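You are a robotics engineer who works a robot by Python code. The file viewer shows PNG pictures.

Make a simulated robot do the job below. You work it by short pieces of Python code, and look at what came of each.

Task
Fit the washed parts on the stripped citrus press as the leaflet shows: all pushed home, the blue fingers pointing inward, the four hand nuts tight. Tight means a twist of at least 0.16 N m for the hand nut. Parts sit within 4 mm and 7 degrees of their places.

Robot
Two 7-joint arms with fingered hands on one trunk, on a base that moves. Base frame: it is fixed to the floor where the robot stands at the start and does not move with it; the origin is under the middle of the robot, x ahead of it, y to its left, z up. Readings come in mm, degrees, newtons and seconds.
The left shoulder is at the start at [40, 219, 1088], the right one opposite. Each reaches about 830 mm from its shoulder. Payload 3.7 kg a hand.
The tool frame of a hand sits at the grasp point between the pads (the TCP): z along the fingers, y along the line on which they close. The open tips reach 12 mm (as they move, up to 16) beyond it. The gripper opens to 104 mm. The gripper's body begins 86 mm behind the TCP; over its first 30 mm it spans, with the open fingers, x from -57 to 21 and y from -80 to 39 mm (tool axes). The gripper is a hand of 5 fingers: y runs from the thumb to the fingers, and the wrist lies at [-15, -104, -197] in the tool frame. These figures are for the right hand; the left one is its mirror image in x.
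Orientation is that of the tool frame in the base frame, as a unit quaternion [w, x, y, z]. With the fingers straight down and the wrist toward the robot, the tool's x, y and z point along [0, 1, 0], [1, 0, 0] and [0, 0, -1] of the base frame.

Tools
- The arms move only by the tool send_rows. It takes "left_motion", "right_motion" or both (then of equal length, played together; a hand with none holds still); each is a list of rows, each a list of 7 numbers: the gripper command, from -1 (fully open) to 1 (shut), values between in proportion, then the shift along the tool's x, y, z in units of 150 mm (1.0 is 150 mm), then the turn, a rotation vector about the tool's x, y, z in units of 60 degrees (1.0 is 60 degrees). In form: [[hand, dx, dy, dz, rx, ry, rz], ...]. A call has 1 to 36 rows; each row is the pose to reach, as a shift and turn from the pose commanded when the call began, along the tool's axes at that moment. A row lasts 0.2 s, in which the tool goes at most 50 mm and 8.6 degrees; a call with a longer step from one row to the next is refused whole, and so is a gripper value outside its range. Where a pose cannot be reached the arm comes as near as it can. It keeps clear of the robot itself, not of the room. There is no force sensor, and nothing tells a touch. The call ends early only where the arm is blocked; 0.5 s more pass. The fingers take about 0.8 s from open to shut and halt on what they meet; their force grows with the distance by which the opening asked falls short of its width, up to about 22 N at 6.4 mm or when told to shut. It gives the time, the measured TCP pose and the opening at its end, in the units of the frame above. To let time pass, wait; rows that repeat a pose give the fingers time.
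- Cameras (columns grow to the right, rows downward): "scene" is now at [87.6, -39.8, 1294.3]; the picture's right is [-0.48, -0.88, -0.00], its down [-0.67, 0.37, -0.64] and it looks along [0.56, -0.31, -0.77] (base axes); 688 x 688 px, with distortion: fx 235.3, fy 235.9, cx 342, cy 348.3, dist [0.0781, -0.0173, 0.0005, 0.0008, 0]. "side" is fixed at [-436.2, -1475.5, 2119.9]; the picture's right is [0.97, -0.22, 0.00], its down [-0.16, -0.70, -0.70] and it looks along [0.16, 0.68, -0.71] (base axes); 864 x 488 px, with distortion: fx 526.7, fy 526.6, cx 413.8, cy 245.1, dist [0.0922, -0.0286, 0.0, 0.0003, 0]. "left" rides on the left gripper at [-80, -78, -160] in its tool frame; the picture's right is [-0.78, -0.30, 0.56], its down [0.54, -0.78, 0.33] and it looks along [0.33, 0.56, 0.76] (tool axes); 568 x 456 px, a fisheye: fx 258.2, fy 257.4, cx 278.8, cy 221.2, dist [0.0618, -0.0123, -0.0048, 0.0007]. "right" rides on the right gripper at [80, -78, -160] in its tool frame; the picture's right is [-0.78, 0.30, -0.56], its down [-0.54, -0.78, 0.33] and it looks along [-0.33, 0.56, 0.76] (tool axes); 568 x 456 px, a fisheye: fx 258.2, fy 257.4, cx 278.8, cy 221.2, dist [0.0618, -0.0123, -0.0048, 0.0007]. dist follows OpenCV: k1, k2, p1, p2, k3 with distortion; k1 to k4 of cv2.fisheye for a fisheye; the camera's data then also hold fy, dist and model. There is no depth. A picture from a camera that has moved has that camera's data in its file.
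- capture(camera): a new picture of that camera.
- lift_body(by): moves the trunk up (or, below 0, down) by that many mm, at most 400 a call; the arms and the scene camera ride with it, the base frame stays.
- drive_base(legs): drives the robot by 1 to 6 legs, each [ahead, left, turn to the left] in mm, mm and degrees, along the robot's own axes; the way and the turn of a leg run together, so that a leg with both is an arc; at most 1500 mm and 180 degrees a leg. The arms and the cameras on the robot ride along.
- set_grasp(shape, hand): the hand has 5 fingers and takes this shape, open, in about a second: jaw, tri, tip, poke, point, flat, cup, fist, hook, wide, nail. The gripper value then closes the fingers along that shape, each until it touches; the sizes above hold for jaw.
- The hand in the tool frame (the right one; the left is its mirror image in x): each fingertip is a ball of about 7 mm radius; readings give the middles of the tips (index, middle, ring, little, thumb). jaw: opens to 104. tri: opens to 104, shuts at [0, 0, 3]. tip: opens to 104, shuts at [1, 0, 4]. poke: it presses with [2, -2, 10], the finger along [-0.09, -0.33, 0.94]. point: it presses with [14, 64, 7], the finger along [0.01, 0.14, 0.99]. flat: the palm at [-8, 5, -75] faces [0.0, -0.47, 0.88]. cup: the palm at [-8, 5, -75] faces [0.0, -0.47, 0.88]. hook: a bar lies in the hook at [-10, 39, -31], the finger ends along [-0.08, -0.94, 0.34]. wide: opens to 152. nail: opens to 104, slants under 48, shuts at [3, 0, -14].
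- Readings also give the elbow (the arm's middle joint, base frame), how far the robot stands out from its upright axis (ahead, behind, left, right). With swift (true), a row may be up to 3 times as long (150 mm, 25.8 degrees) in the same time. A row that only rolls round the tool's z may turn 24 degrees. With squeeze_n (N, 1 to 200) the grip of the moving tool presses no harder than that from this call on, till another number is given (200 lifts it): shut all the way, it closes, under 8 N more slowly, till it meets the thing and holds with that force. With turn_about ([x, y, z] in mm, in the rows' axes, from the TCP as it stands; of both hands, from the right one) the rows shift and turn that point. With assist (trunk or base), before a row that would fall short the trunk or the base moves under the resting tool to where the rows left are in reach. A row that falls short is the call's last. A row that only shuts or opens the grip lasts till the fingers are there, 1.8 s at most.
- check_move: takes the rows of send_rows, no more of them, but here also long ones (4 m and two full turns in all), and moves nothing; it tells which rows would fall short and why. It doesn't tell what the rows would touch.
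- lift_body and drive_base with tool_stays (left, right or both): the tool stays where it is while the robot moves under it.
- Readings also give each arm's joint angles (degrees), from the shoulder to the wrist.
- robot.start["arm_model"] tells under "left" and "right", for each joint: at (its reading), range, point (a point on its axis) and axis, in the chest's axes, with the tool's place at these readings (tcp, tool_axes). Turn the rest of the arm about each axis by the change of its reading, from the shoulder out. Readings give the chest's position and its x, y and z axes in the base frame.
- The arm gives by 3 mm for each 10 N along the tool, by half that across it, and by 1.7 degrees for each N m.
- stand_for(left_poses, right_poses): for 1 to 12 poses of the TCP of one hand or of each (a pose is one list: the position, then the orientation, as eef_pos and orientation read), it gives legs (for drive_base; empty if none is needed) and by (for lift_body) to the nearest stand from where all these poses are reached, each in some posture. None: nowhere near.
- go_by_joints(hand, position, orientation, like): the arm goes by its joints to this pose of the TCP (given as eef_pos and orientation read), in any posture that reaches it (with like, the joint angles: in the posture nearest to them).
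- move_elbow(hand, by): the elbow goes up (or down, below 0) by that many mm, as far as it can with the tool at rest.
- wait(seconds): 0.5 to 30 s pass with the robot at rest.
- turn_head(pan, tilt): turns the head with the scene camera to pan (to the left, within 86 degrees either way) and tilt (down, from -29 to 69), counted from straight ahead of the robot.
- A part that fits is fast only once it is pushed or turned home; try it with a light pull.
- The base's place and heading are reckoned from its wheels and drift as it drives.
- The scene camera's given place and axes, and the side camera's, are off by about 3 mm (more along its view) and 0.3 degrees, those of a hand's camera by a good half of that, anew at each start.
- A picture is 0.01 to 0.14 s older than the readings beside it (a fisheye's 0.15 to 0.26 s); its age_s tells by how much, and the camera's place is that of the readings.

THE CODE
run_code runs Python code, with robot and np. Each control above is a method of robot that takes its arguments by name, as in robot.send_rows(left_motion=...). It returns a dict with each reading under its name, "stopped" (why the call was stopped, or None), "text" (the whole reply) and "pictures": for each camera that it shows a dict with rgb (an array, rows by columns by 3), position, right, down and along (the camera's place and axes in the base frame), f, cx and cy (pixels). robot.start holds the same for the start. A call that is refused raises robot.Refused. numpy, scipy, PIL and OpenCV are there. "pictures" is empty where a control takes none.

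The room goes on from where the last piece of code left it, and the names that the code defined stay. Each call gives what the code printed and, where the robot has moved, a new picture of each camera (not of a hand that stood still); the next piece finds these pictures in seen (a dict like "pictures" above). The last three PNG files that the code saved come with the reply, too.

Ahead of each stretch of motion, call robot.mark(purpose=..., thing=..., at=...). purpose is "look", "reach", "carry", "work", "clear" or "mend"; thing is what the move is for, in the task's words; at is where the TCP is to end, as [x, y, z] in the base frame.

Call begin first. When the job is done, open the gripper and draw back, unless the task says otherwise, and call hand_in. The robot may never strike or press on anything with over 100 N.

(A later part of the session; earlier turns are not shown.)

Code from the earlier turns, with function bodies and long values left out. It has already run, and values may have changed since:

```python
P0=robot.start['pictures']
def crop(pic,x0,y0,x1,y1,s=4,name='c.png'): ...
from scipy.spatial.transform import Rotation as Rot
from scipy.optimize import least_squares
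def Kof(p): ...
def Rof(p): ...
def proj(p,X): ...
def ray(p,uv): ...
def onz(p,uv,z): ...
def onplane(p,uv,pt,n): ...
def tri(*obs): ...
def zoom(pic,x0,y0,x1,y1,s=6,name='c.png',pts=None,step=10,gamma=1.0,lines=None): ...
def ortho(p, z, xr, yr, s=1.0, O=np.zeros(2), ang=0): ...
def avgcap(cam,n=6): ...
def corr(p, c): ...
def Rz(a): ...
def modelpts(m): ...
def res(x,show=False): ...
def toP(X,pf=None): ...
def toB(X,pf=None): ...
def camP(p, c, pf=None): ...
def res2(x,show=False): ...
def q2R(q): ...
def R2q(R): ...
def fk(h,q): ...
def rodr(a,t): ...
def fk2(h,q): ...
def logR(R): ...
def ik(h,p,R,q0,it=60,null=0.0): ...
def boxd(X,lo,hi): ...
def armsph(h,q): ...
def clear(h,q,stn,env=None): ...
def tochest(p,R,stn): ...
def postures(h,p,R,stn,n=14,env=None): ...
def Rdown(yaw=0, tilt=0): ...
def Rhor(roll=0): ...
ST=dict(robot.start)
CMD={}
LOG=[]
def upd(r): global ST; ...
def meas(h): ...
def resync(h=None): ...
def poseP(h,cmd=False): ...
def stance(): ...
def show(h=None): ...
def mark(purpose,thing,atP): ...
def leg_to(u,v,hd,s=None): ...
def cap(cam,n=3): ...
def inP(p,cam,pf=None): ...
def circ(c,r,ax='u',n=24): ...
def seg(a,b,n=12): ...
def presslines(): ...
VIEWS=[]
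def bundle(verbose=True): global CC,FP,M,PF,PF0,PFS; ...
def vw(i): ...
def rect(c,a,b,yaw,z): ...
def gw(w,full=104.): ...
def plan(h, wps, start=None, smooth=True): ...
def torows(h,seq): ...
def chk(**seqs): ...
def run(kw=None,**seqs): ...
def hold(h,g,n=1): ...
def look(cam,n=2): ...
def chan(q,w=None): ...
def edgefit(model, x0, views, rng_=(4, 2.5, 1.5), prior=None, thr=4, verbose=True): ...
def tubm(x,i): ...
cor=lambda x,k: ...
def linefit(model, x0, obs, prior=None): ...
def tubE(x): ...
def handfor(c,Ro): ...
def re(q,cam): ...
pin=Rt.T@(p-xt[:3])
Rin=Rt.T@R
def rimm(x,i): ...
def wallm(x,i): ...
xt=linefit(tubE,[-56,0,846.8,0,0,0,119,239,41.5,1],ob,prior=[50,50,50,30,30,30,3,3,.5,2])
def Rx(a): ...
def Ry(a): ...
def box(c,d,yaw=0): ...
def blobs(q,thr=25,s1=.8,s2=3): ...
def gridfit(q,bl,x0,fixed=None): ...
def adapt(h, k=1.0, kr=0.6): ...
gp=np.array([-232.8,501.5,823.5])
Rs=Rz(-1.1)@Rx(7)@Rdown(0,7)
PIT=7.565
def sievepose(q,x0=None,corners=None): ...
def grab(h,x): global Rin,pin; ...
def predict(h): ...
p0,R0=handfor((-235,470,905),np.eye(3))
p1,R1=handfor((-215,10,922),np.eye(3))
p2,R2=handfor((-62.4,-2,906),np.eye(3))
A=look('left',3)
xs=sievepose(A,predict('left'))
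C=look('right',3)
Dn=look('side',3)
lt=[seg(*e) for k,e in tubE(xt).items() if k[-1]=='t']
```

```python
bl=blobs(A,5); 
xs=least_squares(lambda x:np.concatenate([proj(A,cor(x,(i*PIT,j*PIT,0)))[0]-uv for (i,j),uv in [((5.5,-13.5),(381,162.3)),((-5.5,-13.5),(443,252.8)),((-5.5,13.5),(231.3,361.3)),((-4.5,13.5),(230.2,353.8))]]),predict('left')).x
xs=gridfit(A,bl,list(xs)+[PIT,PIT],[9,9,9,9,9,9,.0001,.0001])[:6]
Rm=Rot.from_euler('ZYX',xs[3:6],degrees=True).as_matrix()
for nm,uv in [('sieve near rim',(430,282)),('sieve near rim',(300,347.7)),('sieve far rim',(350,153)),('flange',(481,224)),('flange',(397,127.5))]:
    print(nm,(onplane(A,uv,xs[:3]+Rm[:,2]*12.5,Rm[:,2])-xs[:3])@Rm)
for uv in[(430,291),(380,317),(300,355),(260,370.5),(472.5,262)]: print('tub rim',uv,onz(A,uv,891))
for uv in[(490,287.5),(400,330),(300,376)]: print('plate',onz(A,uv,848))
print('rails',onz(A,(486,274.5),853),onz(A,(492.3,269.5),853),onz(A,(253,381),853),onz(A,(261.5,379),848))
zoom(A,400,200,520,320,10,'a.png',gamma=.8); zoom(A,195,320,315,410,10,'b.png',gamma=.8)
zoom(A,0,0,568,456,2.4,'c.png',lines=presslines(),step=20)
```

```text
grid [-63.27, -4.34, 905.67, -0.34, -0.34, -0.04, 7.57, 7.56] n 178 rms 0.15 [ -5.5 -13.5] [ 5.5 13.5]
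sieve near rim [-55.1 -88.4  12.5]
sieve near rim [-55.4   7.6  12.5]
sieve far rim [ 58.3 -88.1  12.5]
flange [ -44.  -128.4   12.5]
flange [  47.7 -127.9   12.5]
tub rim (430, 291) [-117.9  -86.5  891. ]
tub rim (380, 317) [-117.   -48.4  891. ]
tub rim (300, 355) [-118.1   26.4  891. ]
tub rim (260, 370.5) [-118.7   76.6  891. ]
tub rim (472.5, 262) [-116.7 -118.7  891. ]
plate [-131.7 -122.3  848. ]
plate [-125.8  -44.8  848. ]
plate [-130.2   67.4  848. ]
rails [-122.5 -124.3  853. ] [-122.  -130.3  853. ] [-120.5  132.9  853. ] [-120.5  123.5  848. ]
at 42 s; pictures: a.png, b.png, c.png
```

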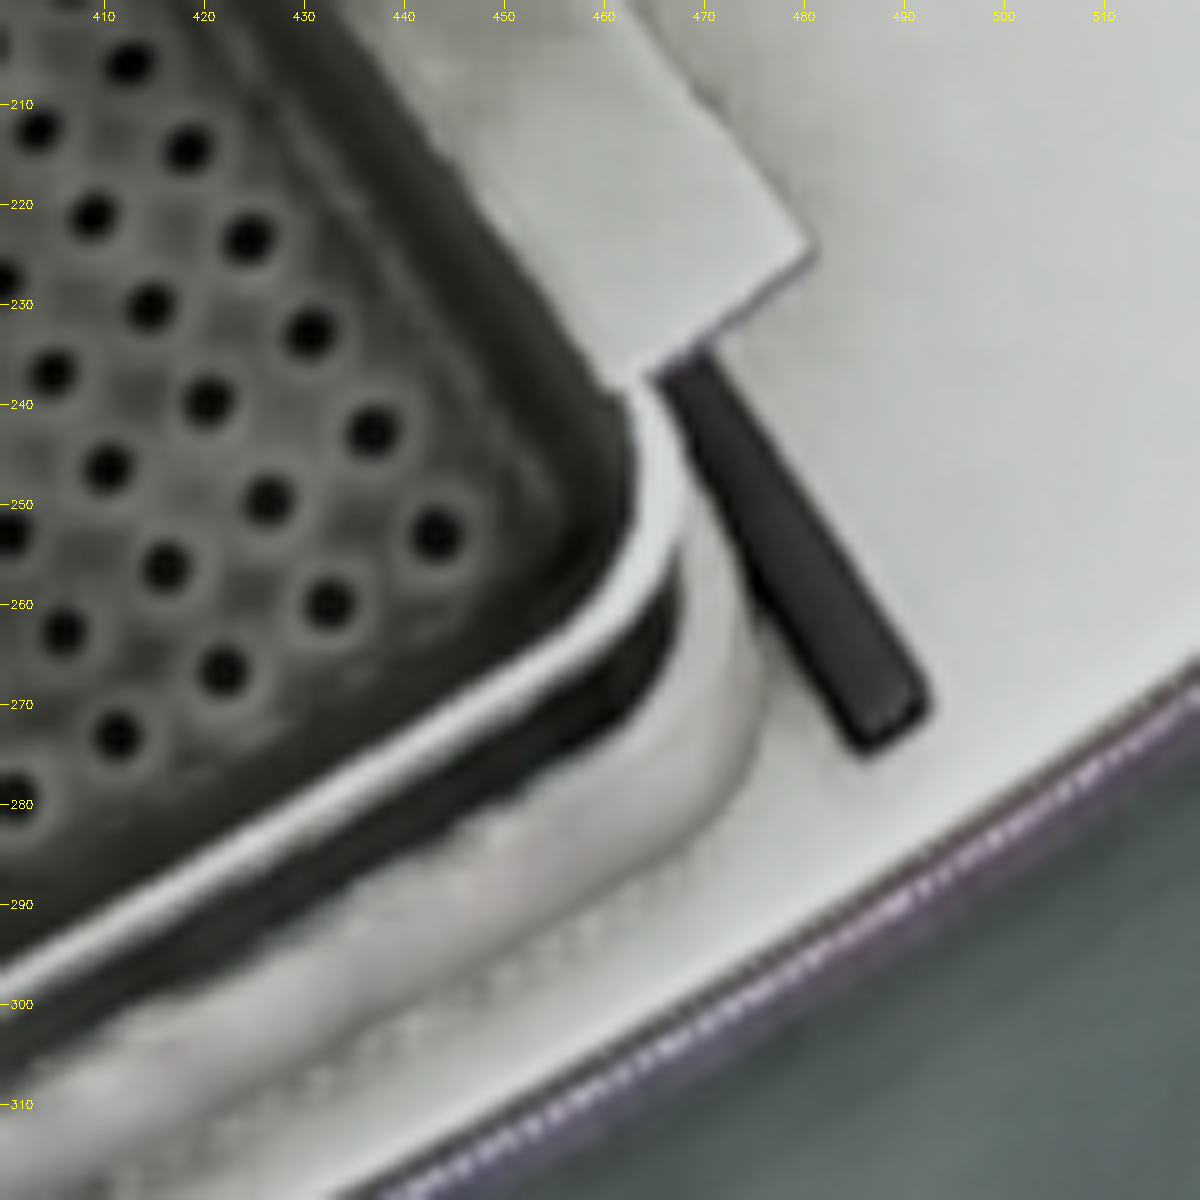

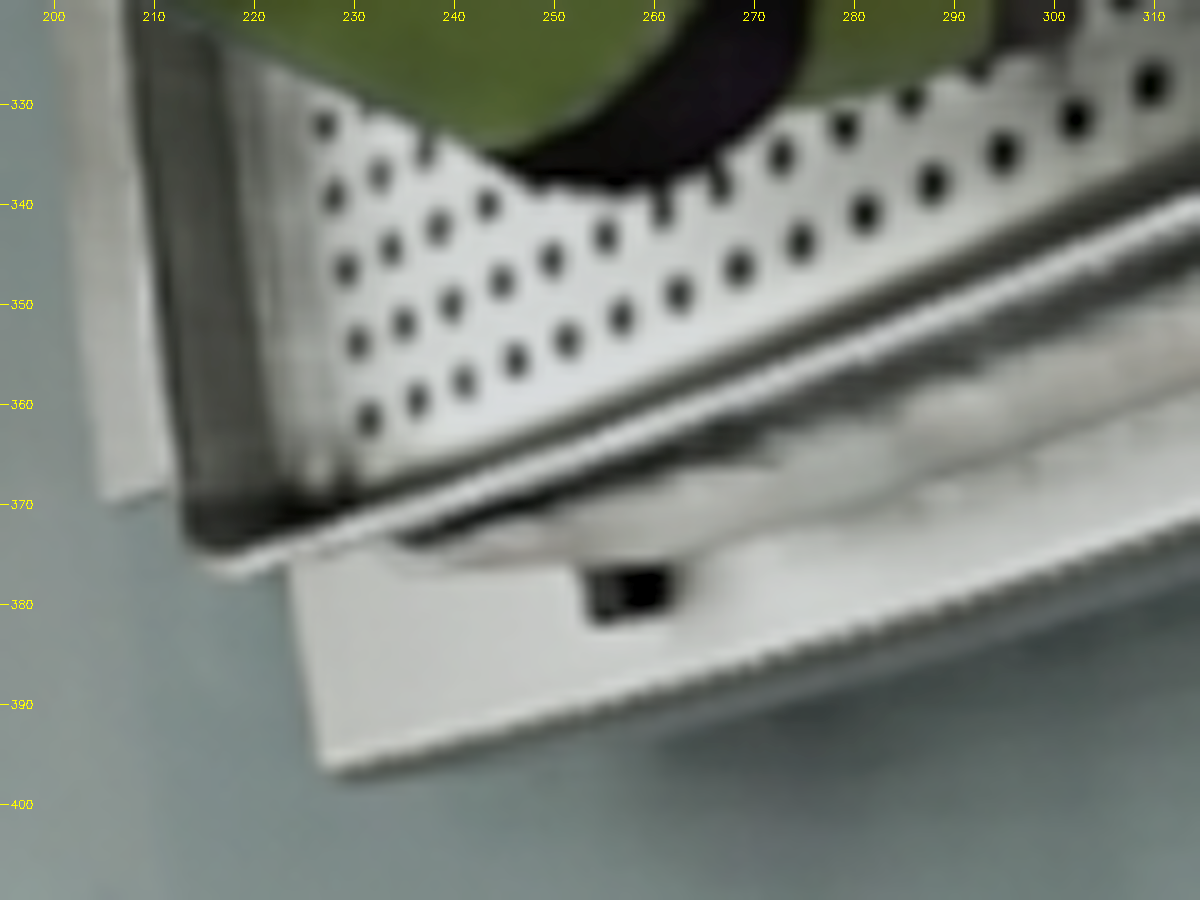

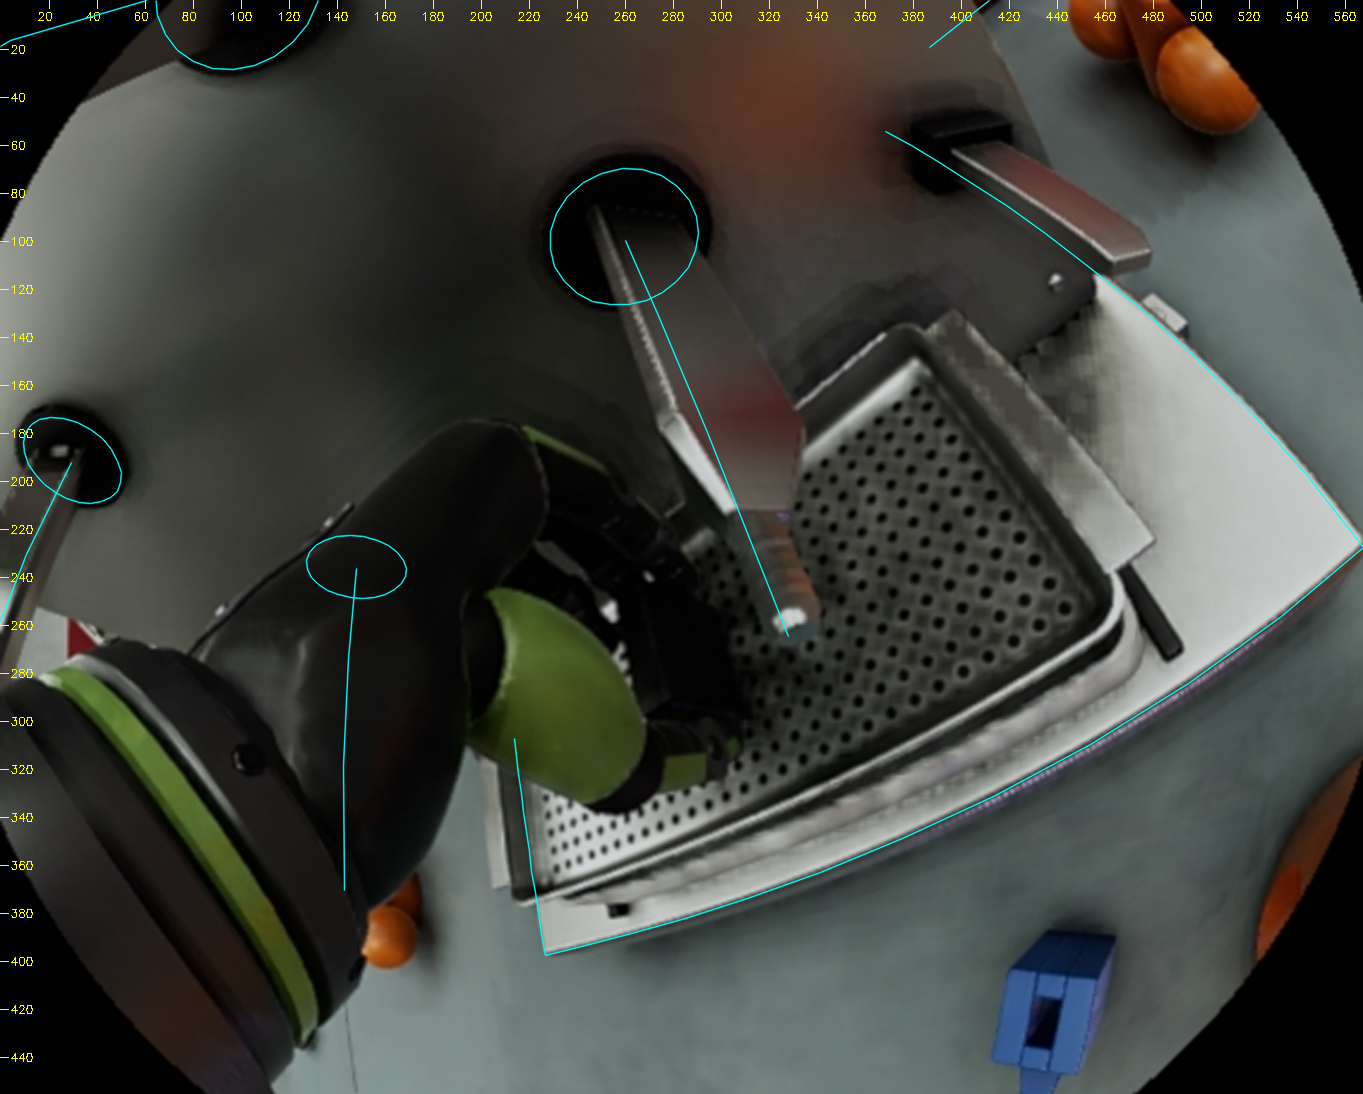

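```python
def avgcap(cam,n=3):
    ps=[]
    for i in range(n+4):
        r=upd(robot.capture(camera=cam)); p=r['pictures'][cam]
        if ps and np.abs(ps[-1]['position']-p['position']).max()>.05: ps=[]
        ps.append(p)
        if len(ps)>=max(n,2): break
    p=dict(ps[-1]); p['rgb']=np.clip(np.mean([q['rgb'].astype(np.float32) for q in ps],0)+.5,0,255).astype(np.uint8); return p
show('left'); A2=look('left'); show('left'); print(A['position'],A2['position'])
p,R=meas('left'); print(R.T@(A2['raw']['position']-p))
print(robot.capture(camera='left').keys())
```

```text
left P [-62.6  -5.4 927.2] err [-0.2  0.9  0.7] [-0.1  0.  -0.1] w 35.3 q [  92.   -1. -103.   72.   51.  -70.   74.] elb [-337.5  229.3 1168.4] (112, 'shR', 16)
stance [-657.4  -20.7    8.7 1164.2] t 41.7
left P [-62.6  -5.4 927.2] err [-0.2  0.9  0.7] [-0.1  0.  -0.1] w 35.3 q [  92.   -1. -103.   72.   51.  -70.   74.] elb [-337.5  229.3 1168.4] (112, 'shR', 16)
stance [-657.4  -20.7    8.7 1164.2] t 41.7
[-152.4 -109.6 1063.6] [-152.4 -109.6 1063.6]
[ -82.8  -77.2 -158.3]
dict_keys(['stopped', 'text', 'taken', 'pictures'])
at 42 s; pictures: none, as the robot has not moved
```

```python
print(robot.capture(camera='left')['text'],robot.capture(camera='left')['taken'])
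r=upd(robot.wait(seconds=0.5)); show('left'); A2=look('left')
p,R=meas('left'); print(R.T@(A2['raw']['position']-p), np.round(R.T@Rof(A2['raw']),4).tolist())
for h in('left','right'):
    p0=np.array(robot.start[h+'_eef_pos']); R0=q2R(robot.start[h+'_orientation']); print(R0.T@(P0[h]['position']-p0),np.round(R0.T@Rof(P0[h]),4).tolist())
```

```text
taken 
left P [-62.6  -5.2 927.2] err [-0.3  1.1  0.7] [ 0.  -0.1 -0. ] w 35.3 q [  92.   -1. -103.   72.   51.  -70.   74.] elb [-337.5  229.3 1168.4] (113, 'shR', 17)
stance [-657.4  -20.7    8.7 1164.2] t 42.2
[ -82.5  -77.3 -158.3] [[-0.7759, 0.5352, 0.3339], [-0.2963, -0.7765, 0.5562], [0.557, 0.3325, 0.7611]]
[ -80.2  -77.3 -158.8] [[-0.7746, 0.5365, 0.335], [-0.2962, -0.7757, 0.5573], [0.5589, 0.3325, 0.7597]]
[  80.1  -79.5 -158.7] [[-0.7759, -0.5361, -0.3324], [0.2959, -0.7747, 0.5587], [-0.5571, 0.3352, 0.7598]]
at 42 s; pictures: scene, side
```

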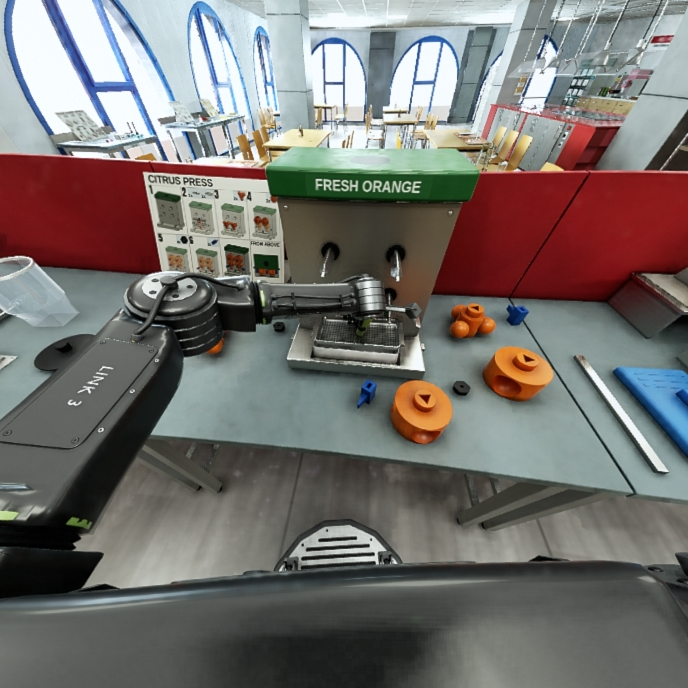

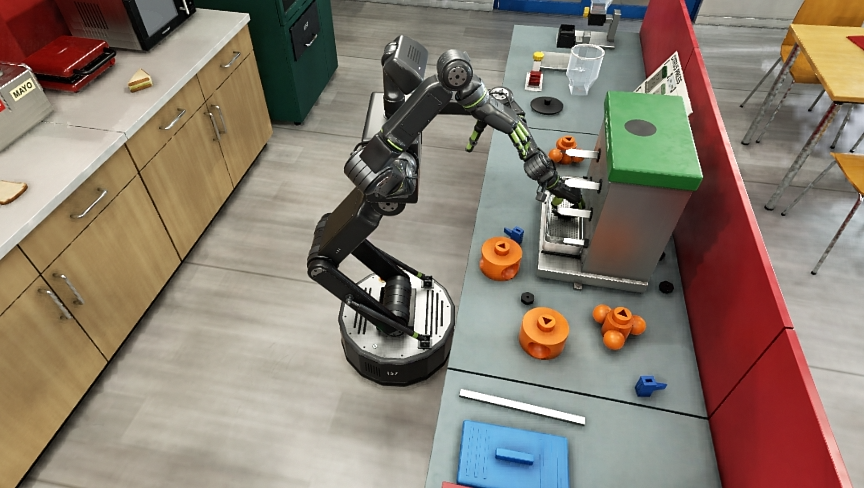

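```python
last=None
for s_ in LOG:
    if s_['time']!=last:
        last=s_['time']; q=s_['right_joint angles']; pf_=np.array(s_['chest axes']).T@fk2('right',q)[0]+s_['chest position']
        pl=np.array(s_['chest axes']).T@fk2('left',s_['left_joint angles'])[0]+s_['chest position']
        print(s_['time'],s_['right_eef_pos'],s_['chest position'],'R-fk',np.array(s_['right_eef_pos'])-pf_,'L-fk',np.array(s_['left_eef_pos'])-pl)
for v in VIEWS:
    if v[0]=='right': print(v[1]['position'])
print(C['raw']['position'])
```

```text
2.2 [-33.5, -528.0, 1320.9] [-204.1, -67.9, 1086.5] R-fk [-1.  -3.4 -0.3] L-fk [ 0.  -1.9  0. ]
3.8 [-31.6, -529.2, 1400.2] [-202.5, -68.4, 1167.9] R-fk [-0.7 -3.5 -1.5] L-fk [-0.4 -2.6 -0.8]
5.1 [-33.2, -527.8, 1400.9] [-202.7, -68.2, 1167.9] R-fk [-1.6 -3.  -1.7] L-fk [-1.  -2.8 -2.2]
8.7 [-32.8, -527.5, 1400.8] [-202.0, -67.9, 1166.0] R-fk [-2.1 -1.9 -1.3] L-fk [-1.4 -1.2 -1. ]
10.4 [-32.9, -528.1, 1400.8] [-203.3, -68.0, 1170.6] R-fk [-0.7 -2.1 -1.8] L-fk [ 0.9 -1.6 -1.1]
12.5 [-32.9, -527.9, 1401.0] [-203.3, -67.9, 1170.5] R-fk [-0.7 -2.3 -1.9] L-fk [ 0.2 -1.4 -1.3]
16.3 [-36.0, -524.0, 1402.8] [-209.5, -62.1, 1165.2] R-fk [ 0.  -4.1 -1.4] L-fk [-1.6 -2.6 -1.2]
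18.0 [-35.8, -525.4, 1402.0] [-205.9, -65.4, 1163.9] R-fk [-0.8 -2.9 -0.9] L-fk [ 0.1 -2.4 -0.3]
20.1 [-32.7, -527.4, 1401.7] [-202.9, -67.4, 1166.0] R-fk [-1.7 -3.2  0.2] L-fk [-1.2 -2.7 -0.3]
22.4 [-32.8, -527.3, 1401.7] [-202.7, -67.7, 1166.1] R-fk [-1.7 -3.2 -0.6] L-fk [-0.3 -1.3 -0.3]
24.1 [-33.4, -526.4, 1400.6] [-203.7, -67.5, 1167.7] R-fk [-1.3 -2.5 -1.9] L-fk [-0.2 -1.6 -0.7]
25.7 [-31.8, -526.6, 1401.3] [-203.4, -67.5, 1166.6] R-fk [-0.1 -2.4 -0.1] L-fk [ 0.9 -2.5 -0.1]
27.4 [-31.9, -526.9, 1401.2] [-203.3, -67.2, 1165.7] R-fk [-0.3 -2.3 -1.5] L-fk [-1.2 -4.  -1.5]
31.1 [-32.2, -524.9, 1402.0] [-203.7, -65.0, 1163.4] R-fk [ 0.  -2.3 -0.1] L-fk [-0.2 -0.6  1.6]
32.2 [-32.1, -525.0, 1402.0] [-203.6, -65.1, 1163.4] R-fk [-0.  -2.3 -0. ] L-fk [ 2.1 -1.7  0.7]
33.9 [-32.3, -524.9, 1402.1] [-203.7, -65.0, 1163.4] R-fk [-0.1 -2.4  0. ] L-fk [ 2.3 -2.8  1. ]
35.2 [-31.8, -524.9, 1402.0] [-203.3, -65.0, 1163.4] R-fk [-0.1 -2.3 -0. ] L-fk [-0.6 -1.7  1.1]
40.0 [-31.4, -527.4, 1401.8] [-203.4, -69.1, 1167.1] R-fk [ 0.3 -1.8 -0.3] L-fk [ 0.  -0.4 -0.5]
41.7 [-31.4, -527.3, 1401.7] [-203.4, -68.6, 1164.2] R-fk [ 0.8 -2.3 -1.9] L-fk [ 1.5 -0.2 -0.4]
42.2 [-31.4, -527.3, 1401.8] [-203.4, -68.6, 1164.2] R-fk [ 0.8 -2.3 -1.8] L-fk [ 0.4 -0.6 -0.6]
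[ 210.9 -317.  1480.1]
[ -86.4 -429.9 1560.7]
[ -86.6 -429.9 1560.8]
[ -86.2 -428.4 1560.1]
[ -86.6 -430.5 1560.6]
at 42 s; pictures: none, as the robot has not moved
```

```python
def rel(h,d,rv=(0,0,0),about=None):
    p,R=poseP(h,True); Q=Rot.from_rotvec(np.radians(rv)).as_matrix(); c=p if about is None else np.array(about)
    return c+Q@(p-c)+np.array(d,float),Q@R
p1,R1=rel('left',(4.8,3.5,-8),(0,.3,.2))
r=run(left=plan('left',[(p1,R1,None,5)])); show('left')
A=look('left',3)
def sievenow(A):
    x=least_squares(lambda x:np.concatenate([proj(A,cor(x,(i*PIT,j*PIT,0)))[0]-uv for (i,j),uv in [((5.5,-13.5),(381,162.3)),((-5.5,-13.5),(443,252.8)),((-5.5,13.5),(231.3,361.3)),((-4.5,13.5),(230.2,353.8))]]),predict('left')).x
    return gridfit(A,blobs(A,5),list(x)+[PIT,PIT],[9,9,9,9,9,9,.0001,.0001])[:6]
xs=sievenow(A)
zoom(A,380,190,520,330,9,'a.png',gamma=.8); zoom(A,195,300,335,410,9,'b.png',gamma=.8); C=look('right',3); zoom(C,90,140,180,215,12,'c.png')
```

```text
left P [-59.1  -2.5 917.8] err [-1.5  0.4 -0.7] [0.  0.1 0.2] w 35.3 q [  91.   -1. -103.   70.   51.  -69.   73.] elb [-337.6  228.4 1163.8] (112, 'shR', 16)
stance [-657.3  -20.7    8.7 1164.2] t 43.1
grid [-57.92, 0.96, 898.37, 0.04, 0.16, 0.08, 7.56, 7.57] n 170 rms 0.19 [ -5.5 -13.5] [ 5.5 13.5]
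at 43 s; pictures: scene, left, side, a.png, b.png, c.png
```

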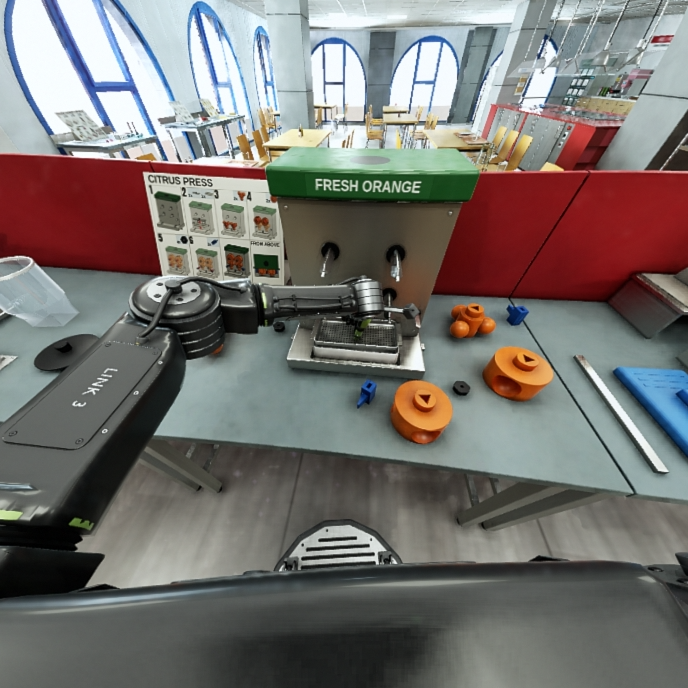

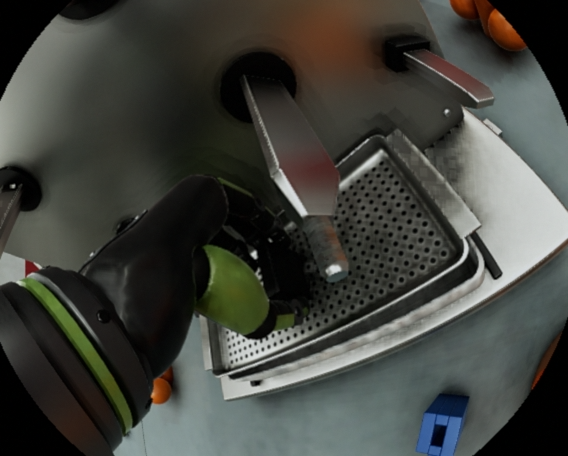

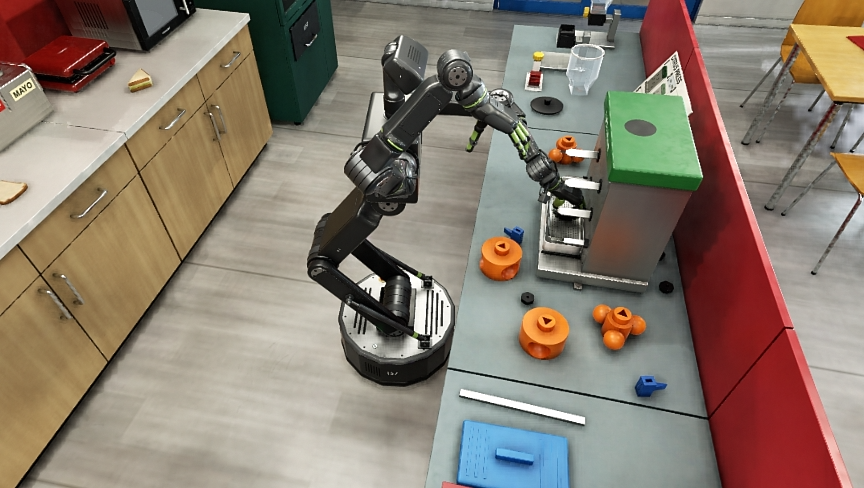

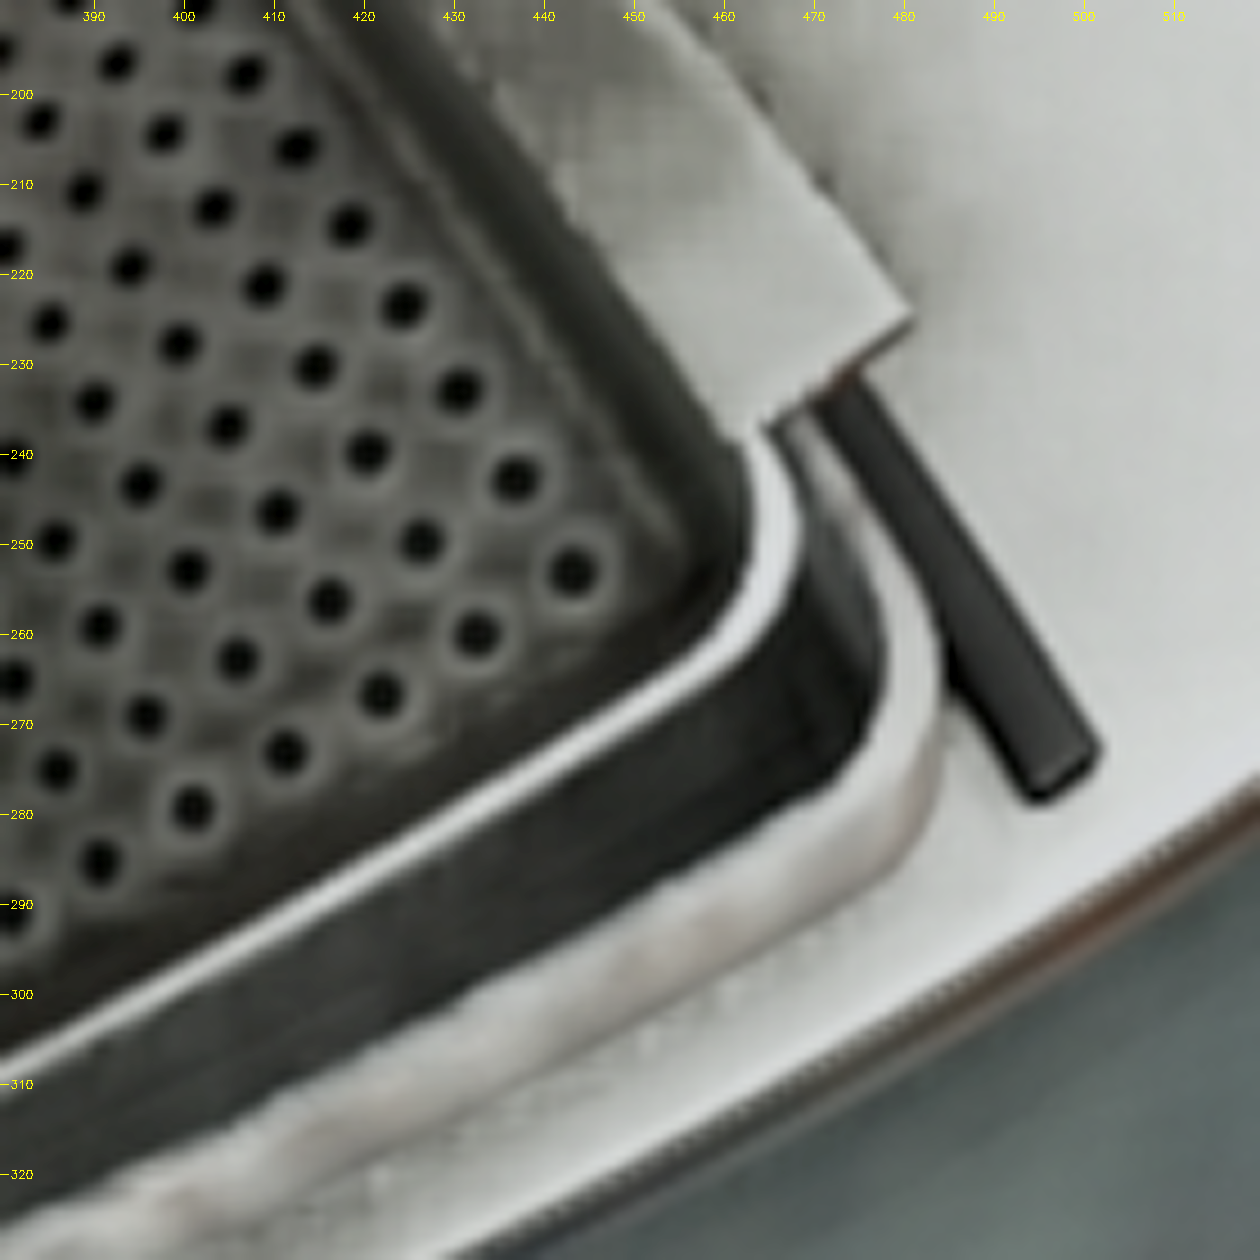

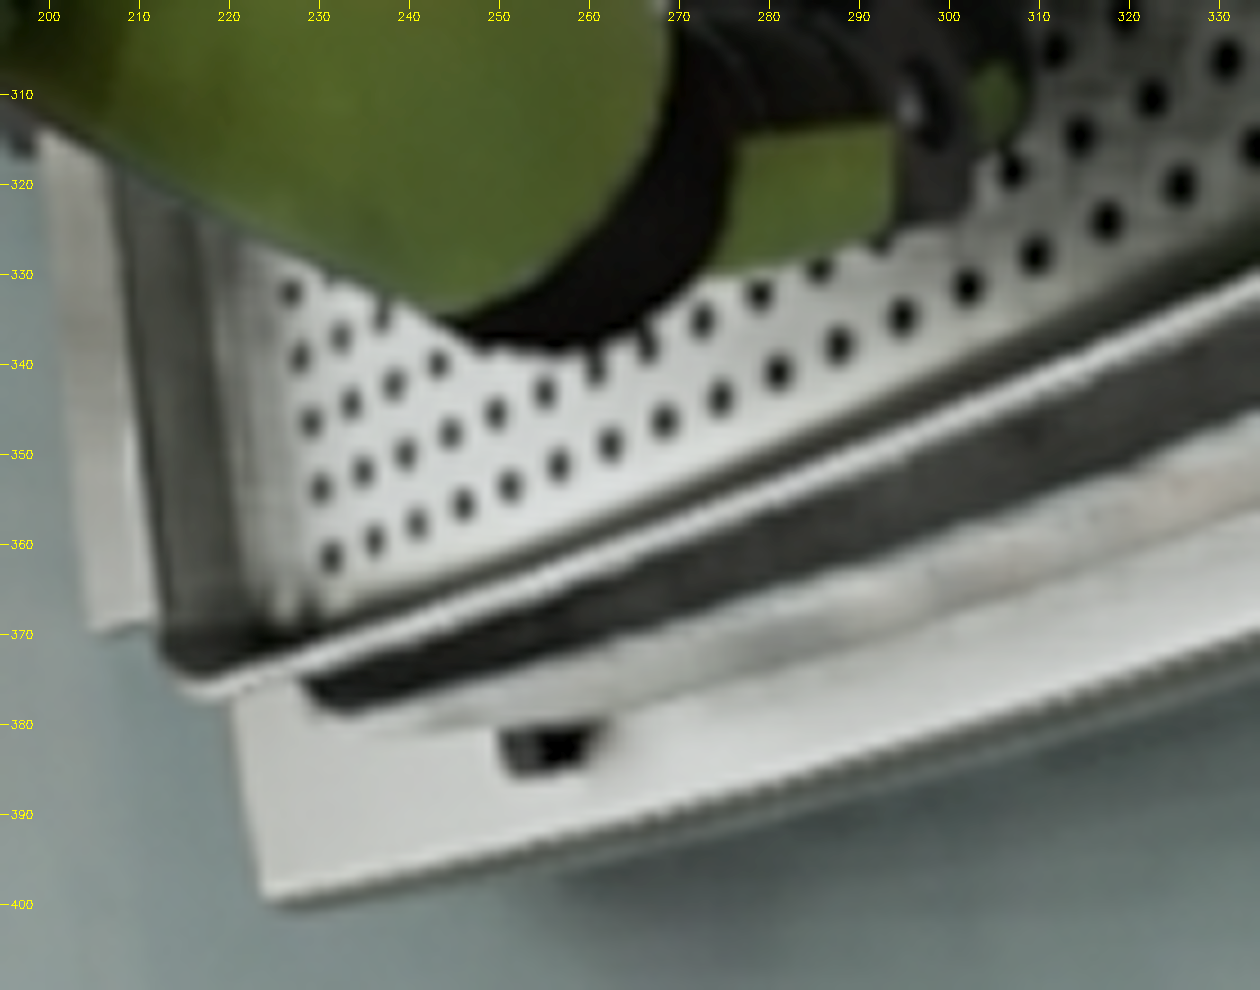

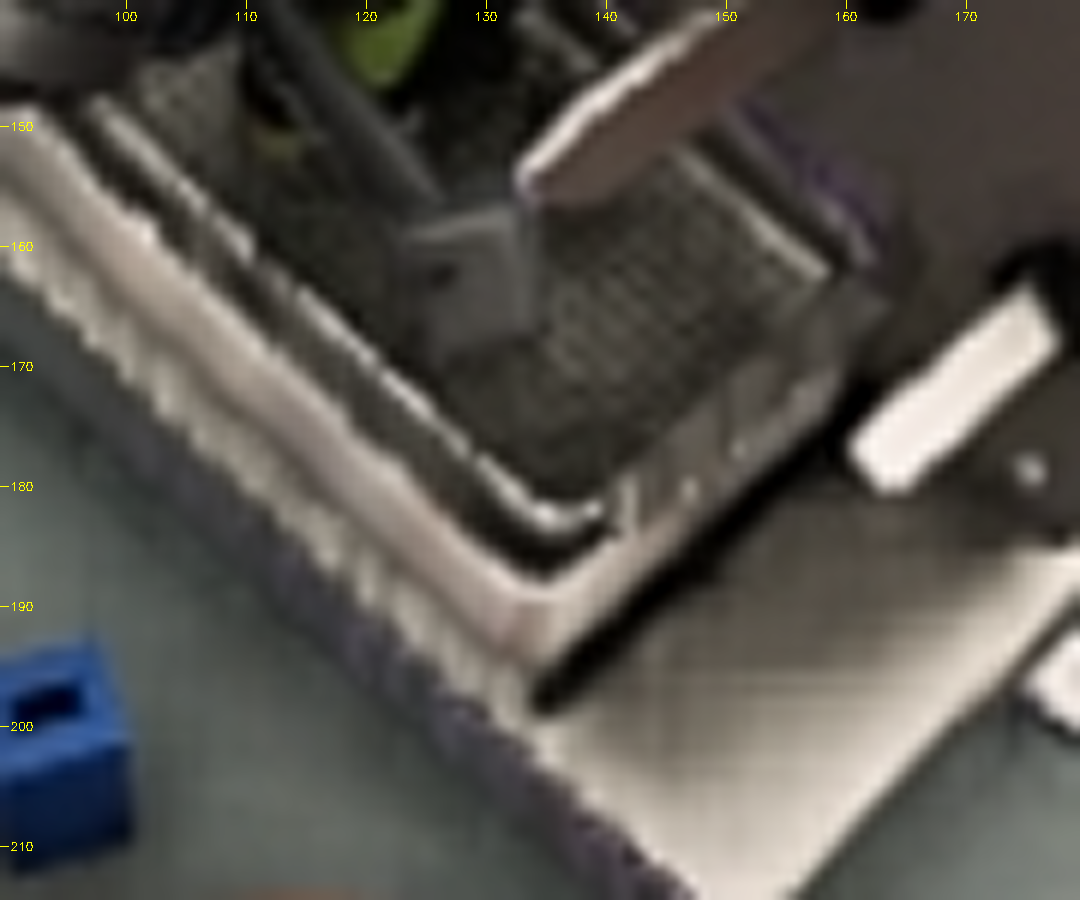

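```python
for z in(889,892,895):
    print(z,'near in',[np.round(onz(A,uv,z)[:2],1).tolist() for uv in[(460,284),(420,306.3),(320,351),(250,374.6)]],'right in',[np.round(onz(A,uv,z)[:2],1).tolist() for uv in[(471,243),(474.5,249)]],'right out',[np.round(onz(A,uv,z)[:2],1).tolist() for uv in[(471.3,237.5),(478.3,248.5)]],'left in',np.round(onz(A,(228.5,375.5),z)[:2],1))
print('bottom',[np.round(onz(A,uv,848)[:2],1).tolist() for uv in[(470,291.3),(430,312.5),(320,361),(270,377.5)]])
print('rails',onz(A,(494,279),853),onz(A,(501.5,273),853),onz(A,(251,385),853),onz(A,(259.5,383.5),848))
print('plate',onz(A,(500,287),848),onz(A,(440,322.5),848),onz(A,(224,399.5),848))
Rm=Rot.from_euler('ZYX',xs[3:6],degrees=True).as_matrix()
for h_ in(11,13,15):
  print(h_,[np.round((onplane(A,uv,xs[:3]+Rm[:,2]*h_,Rm[:,2])-xs[:3])@Rm,1)[:2].tolist() for uv in[(430,281),(300,346.3),(350,152.5),(481,224),(397,127.5),(204.7,369.7),(465,237.3),(212,368.5)]])
```

```text
889 near in [[-118.9, -100.3], [-118.4, -72.3], [-116.9, 8.3], [-115.7, 91.1]] right in [[-101.4, -118.9], [-105.7, -118.7]] right out [[-98.6, -121.0], [-106.8, -120.8]] left in [-110.   124.7]
892 near in [[-119.3, -100.4], [-118.9, -72.9], [-117.4, 6.3], [-116.2, 87.6]] right in [[-102.2, -118.7], [-106.4, -118.5]] right out [[-99.5, -120.7], [-107.5, -120.5]] left in [-110.6  120.6]
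895 near in [[-119.8, -100.5], [-119.3, -73.5], [-117.9, 4.2], [-116.7, 84.1]] right in [[-102.9, -118.5], [-107.1, -118.2]] right out [[-100.3, -120.4], [-108.2, -120.3]] left in [-111.2  116.5]
bottom [[-121.1, -103.0], [-119.9, -69.2], [-119.0, 39.2], [-118.6, 107.7]]
rails [-123.6 -122.2  853. ] [-123. -129.  853.] [-121.4  135.   853. ] [-121.7  126.   848. ]
plate [-130.3 -123.5  848. ] [-130.3  -72.8  848. ] [-130.7  199.6  848. ]
11 [[-54.2, -88.5], [-54.1, 8.4], [60.3, -88.2], [-43.4, -128.6], [49.2, -128.1], [-43.2, 134.6], [-44.3, -117.2], [-44.6, 120.7]]
13 [[-54.7, -88.7], [-54.5, 6.9], [58.3, -88.4], [-44.0, -128.3], [47.4, -127.8], [-43.8, 131.3], [-44.9, -117.0], [-45.2, 117.6]]
15 [[-55.1, -88.9], [-55.0, 5.3], [56.3, -88.7], [-44.6, -128.0], [45.5, -127.5], [-44.4, 128.0], [-45.5, -116.9], [-45.8, 114.6]]
at 43 s; pictures: none, as the robot has not moved
```

```python
p1,R1=rel('left',(-2.2,-0.8,-2),(0,0,-.95)); p2=p1+[0,0,-17]
r=run(left=plan('left',[(p1,R1,None,3),(p2,None,None,4.5)])); show('left'); print(ST['left_fingertips'])
A=look('left',3); xs=sievenow(A)
zoom(A,380,190,520,330,9,'a.png',gamma=.8); zoom(A,195,300,335,410,9,'b.png',gamma=.8); Dn=look('side',3); zoom(Dn,520,185,600,270,12,'c.png')
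```

```text
left P [-59.4  -3.3 901.7] err [0.4 0.4 2.2] [0.2 0.1 0.2] w 35.5 q [  89.   -1. -104.   69.   50.  -68.   73.] elb [-336.9  227.6 1152.8] (112, 'shR', 17)
stance [-657.5  -20.1    8.7 1163.5] t 44.6
[[-6.6, 23.6, 3.8], [11.4, 23.1, 3.6], [26.4, 17.1, 0.0], [42.7, 19.2, -12.2], [0.1, -31.2, 2.3]]
grid [-59.26, -0.06, 882.83, -0.85, -0.31, 0.22, 7.57, 7.56] n 192 rms 0.12 [ -5.5 -13.5] [ 5.5 13.5]
at 45 s; pictures: scene, left, side, a.png, b.png, c.png
```

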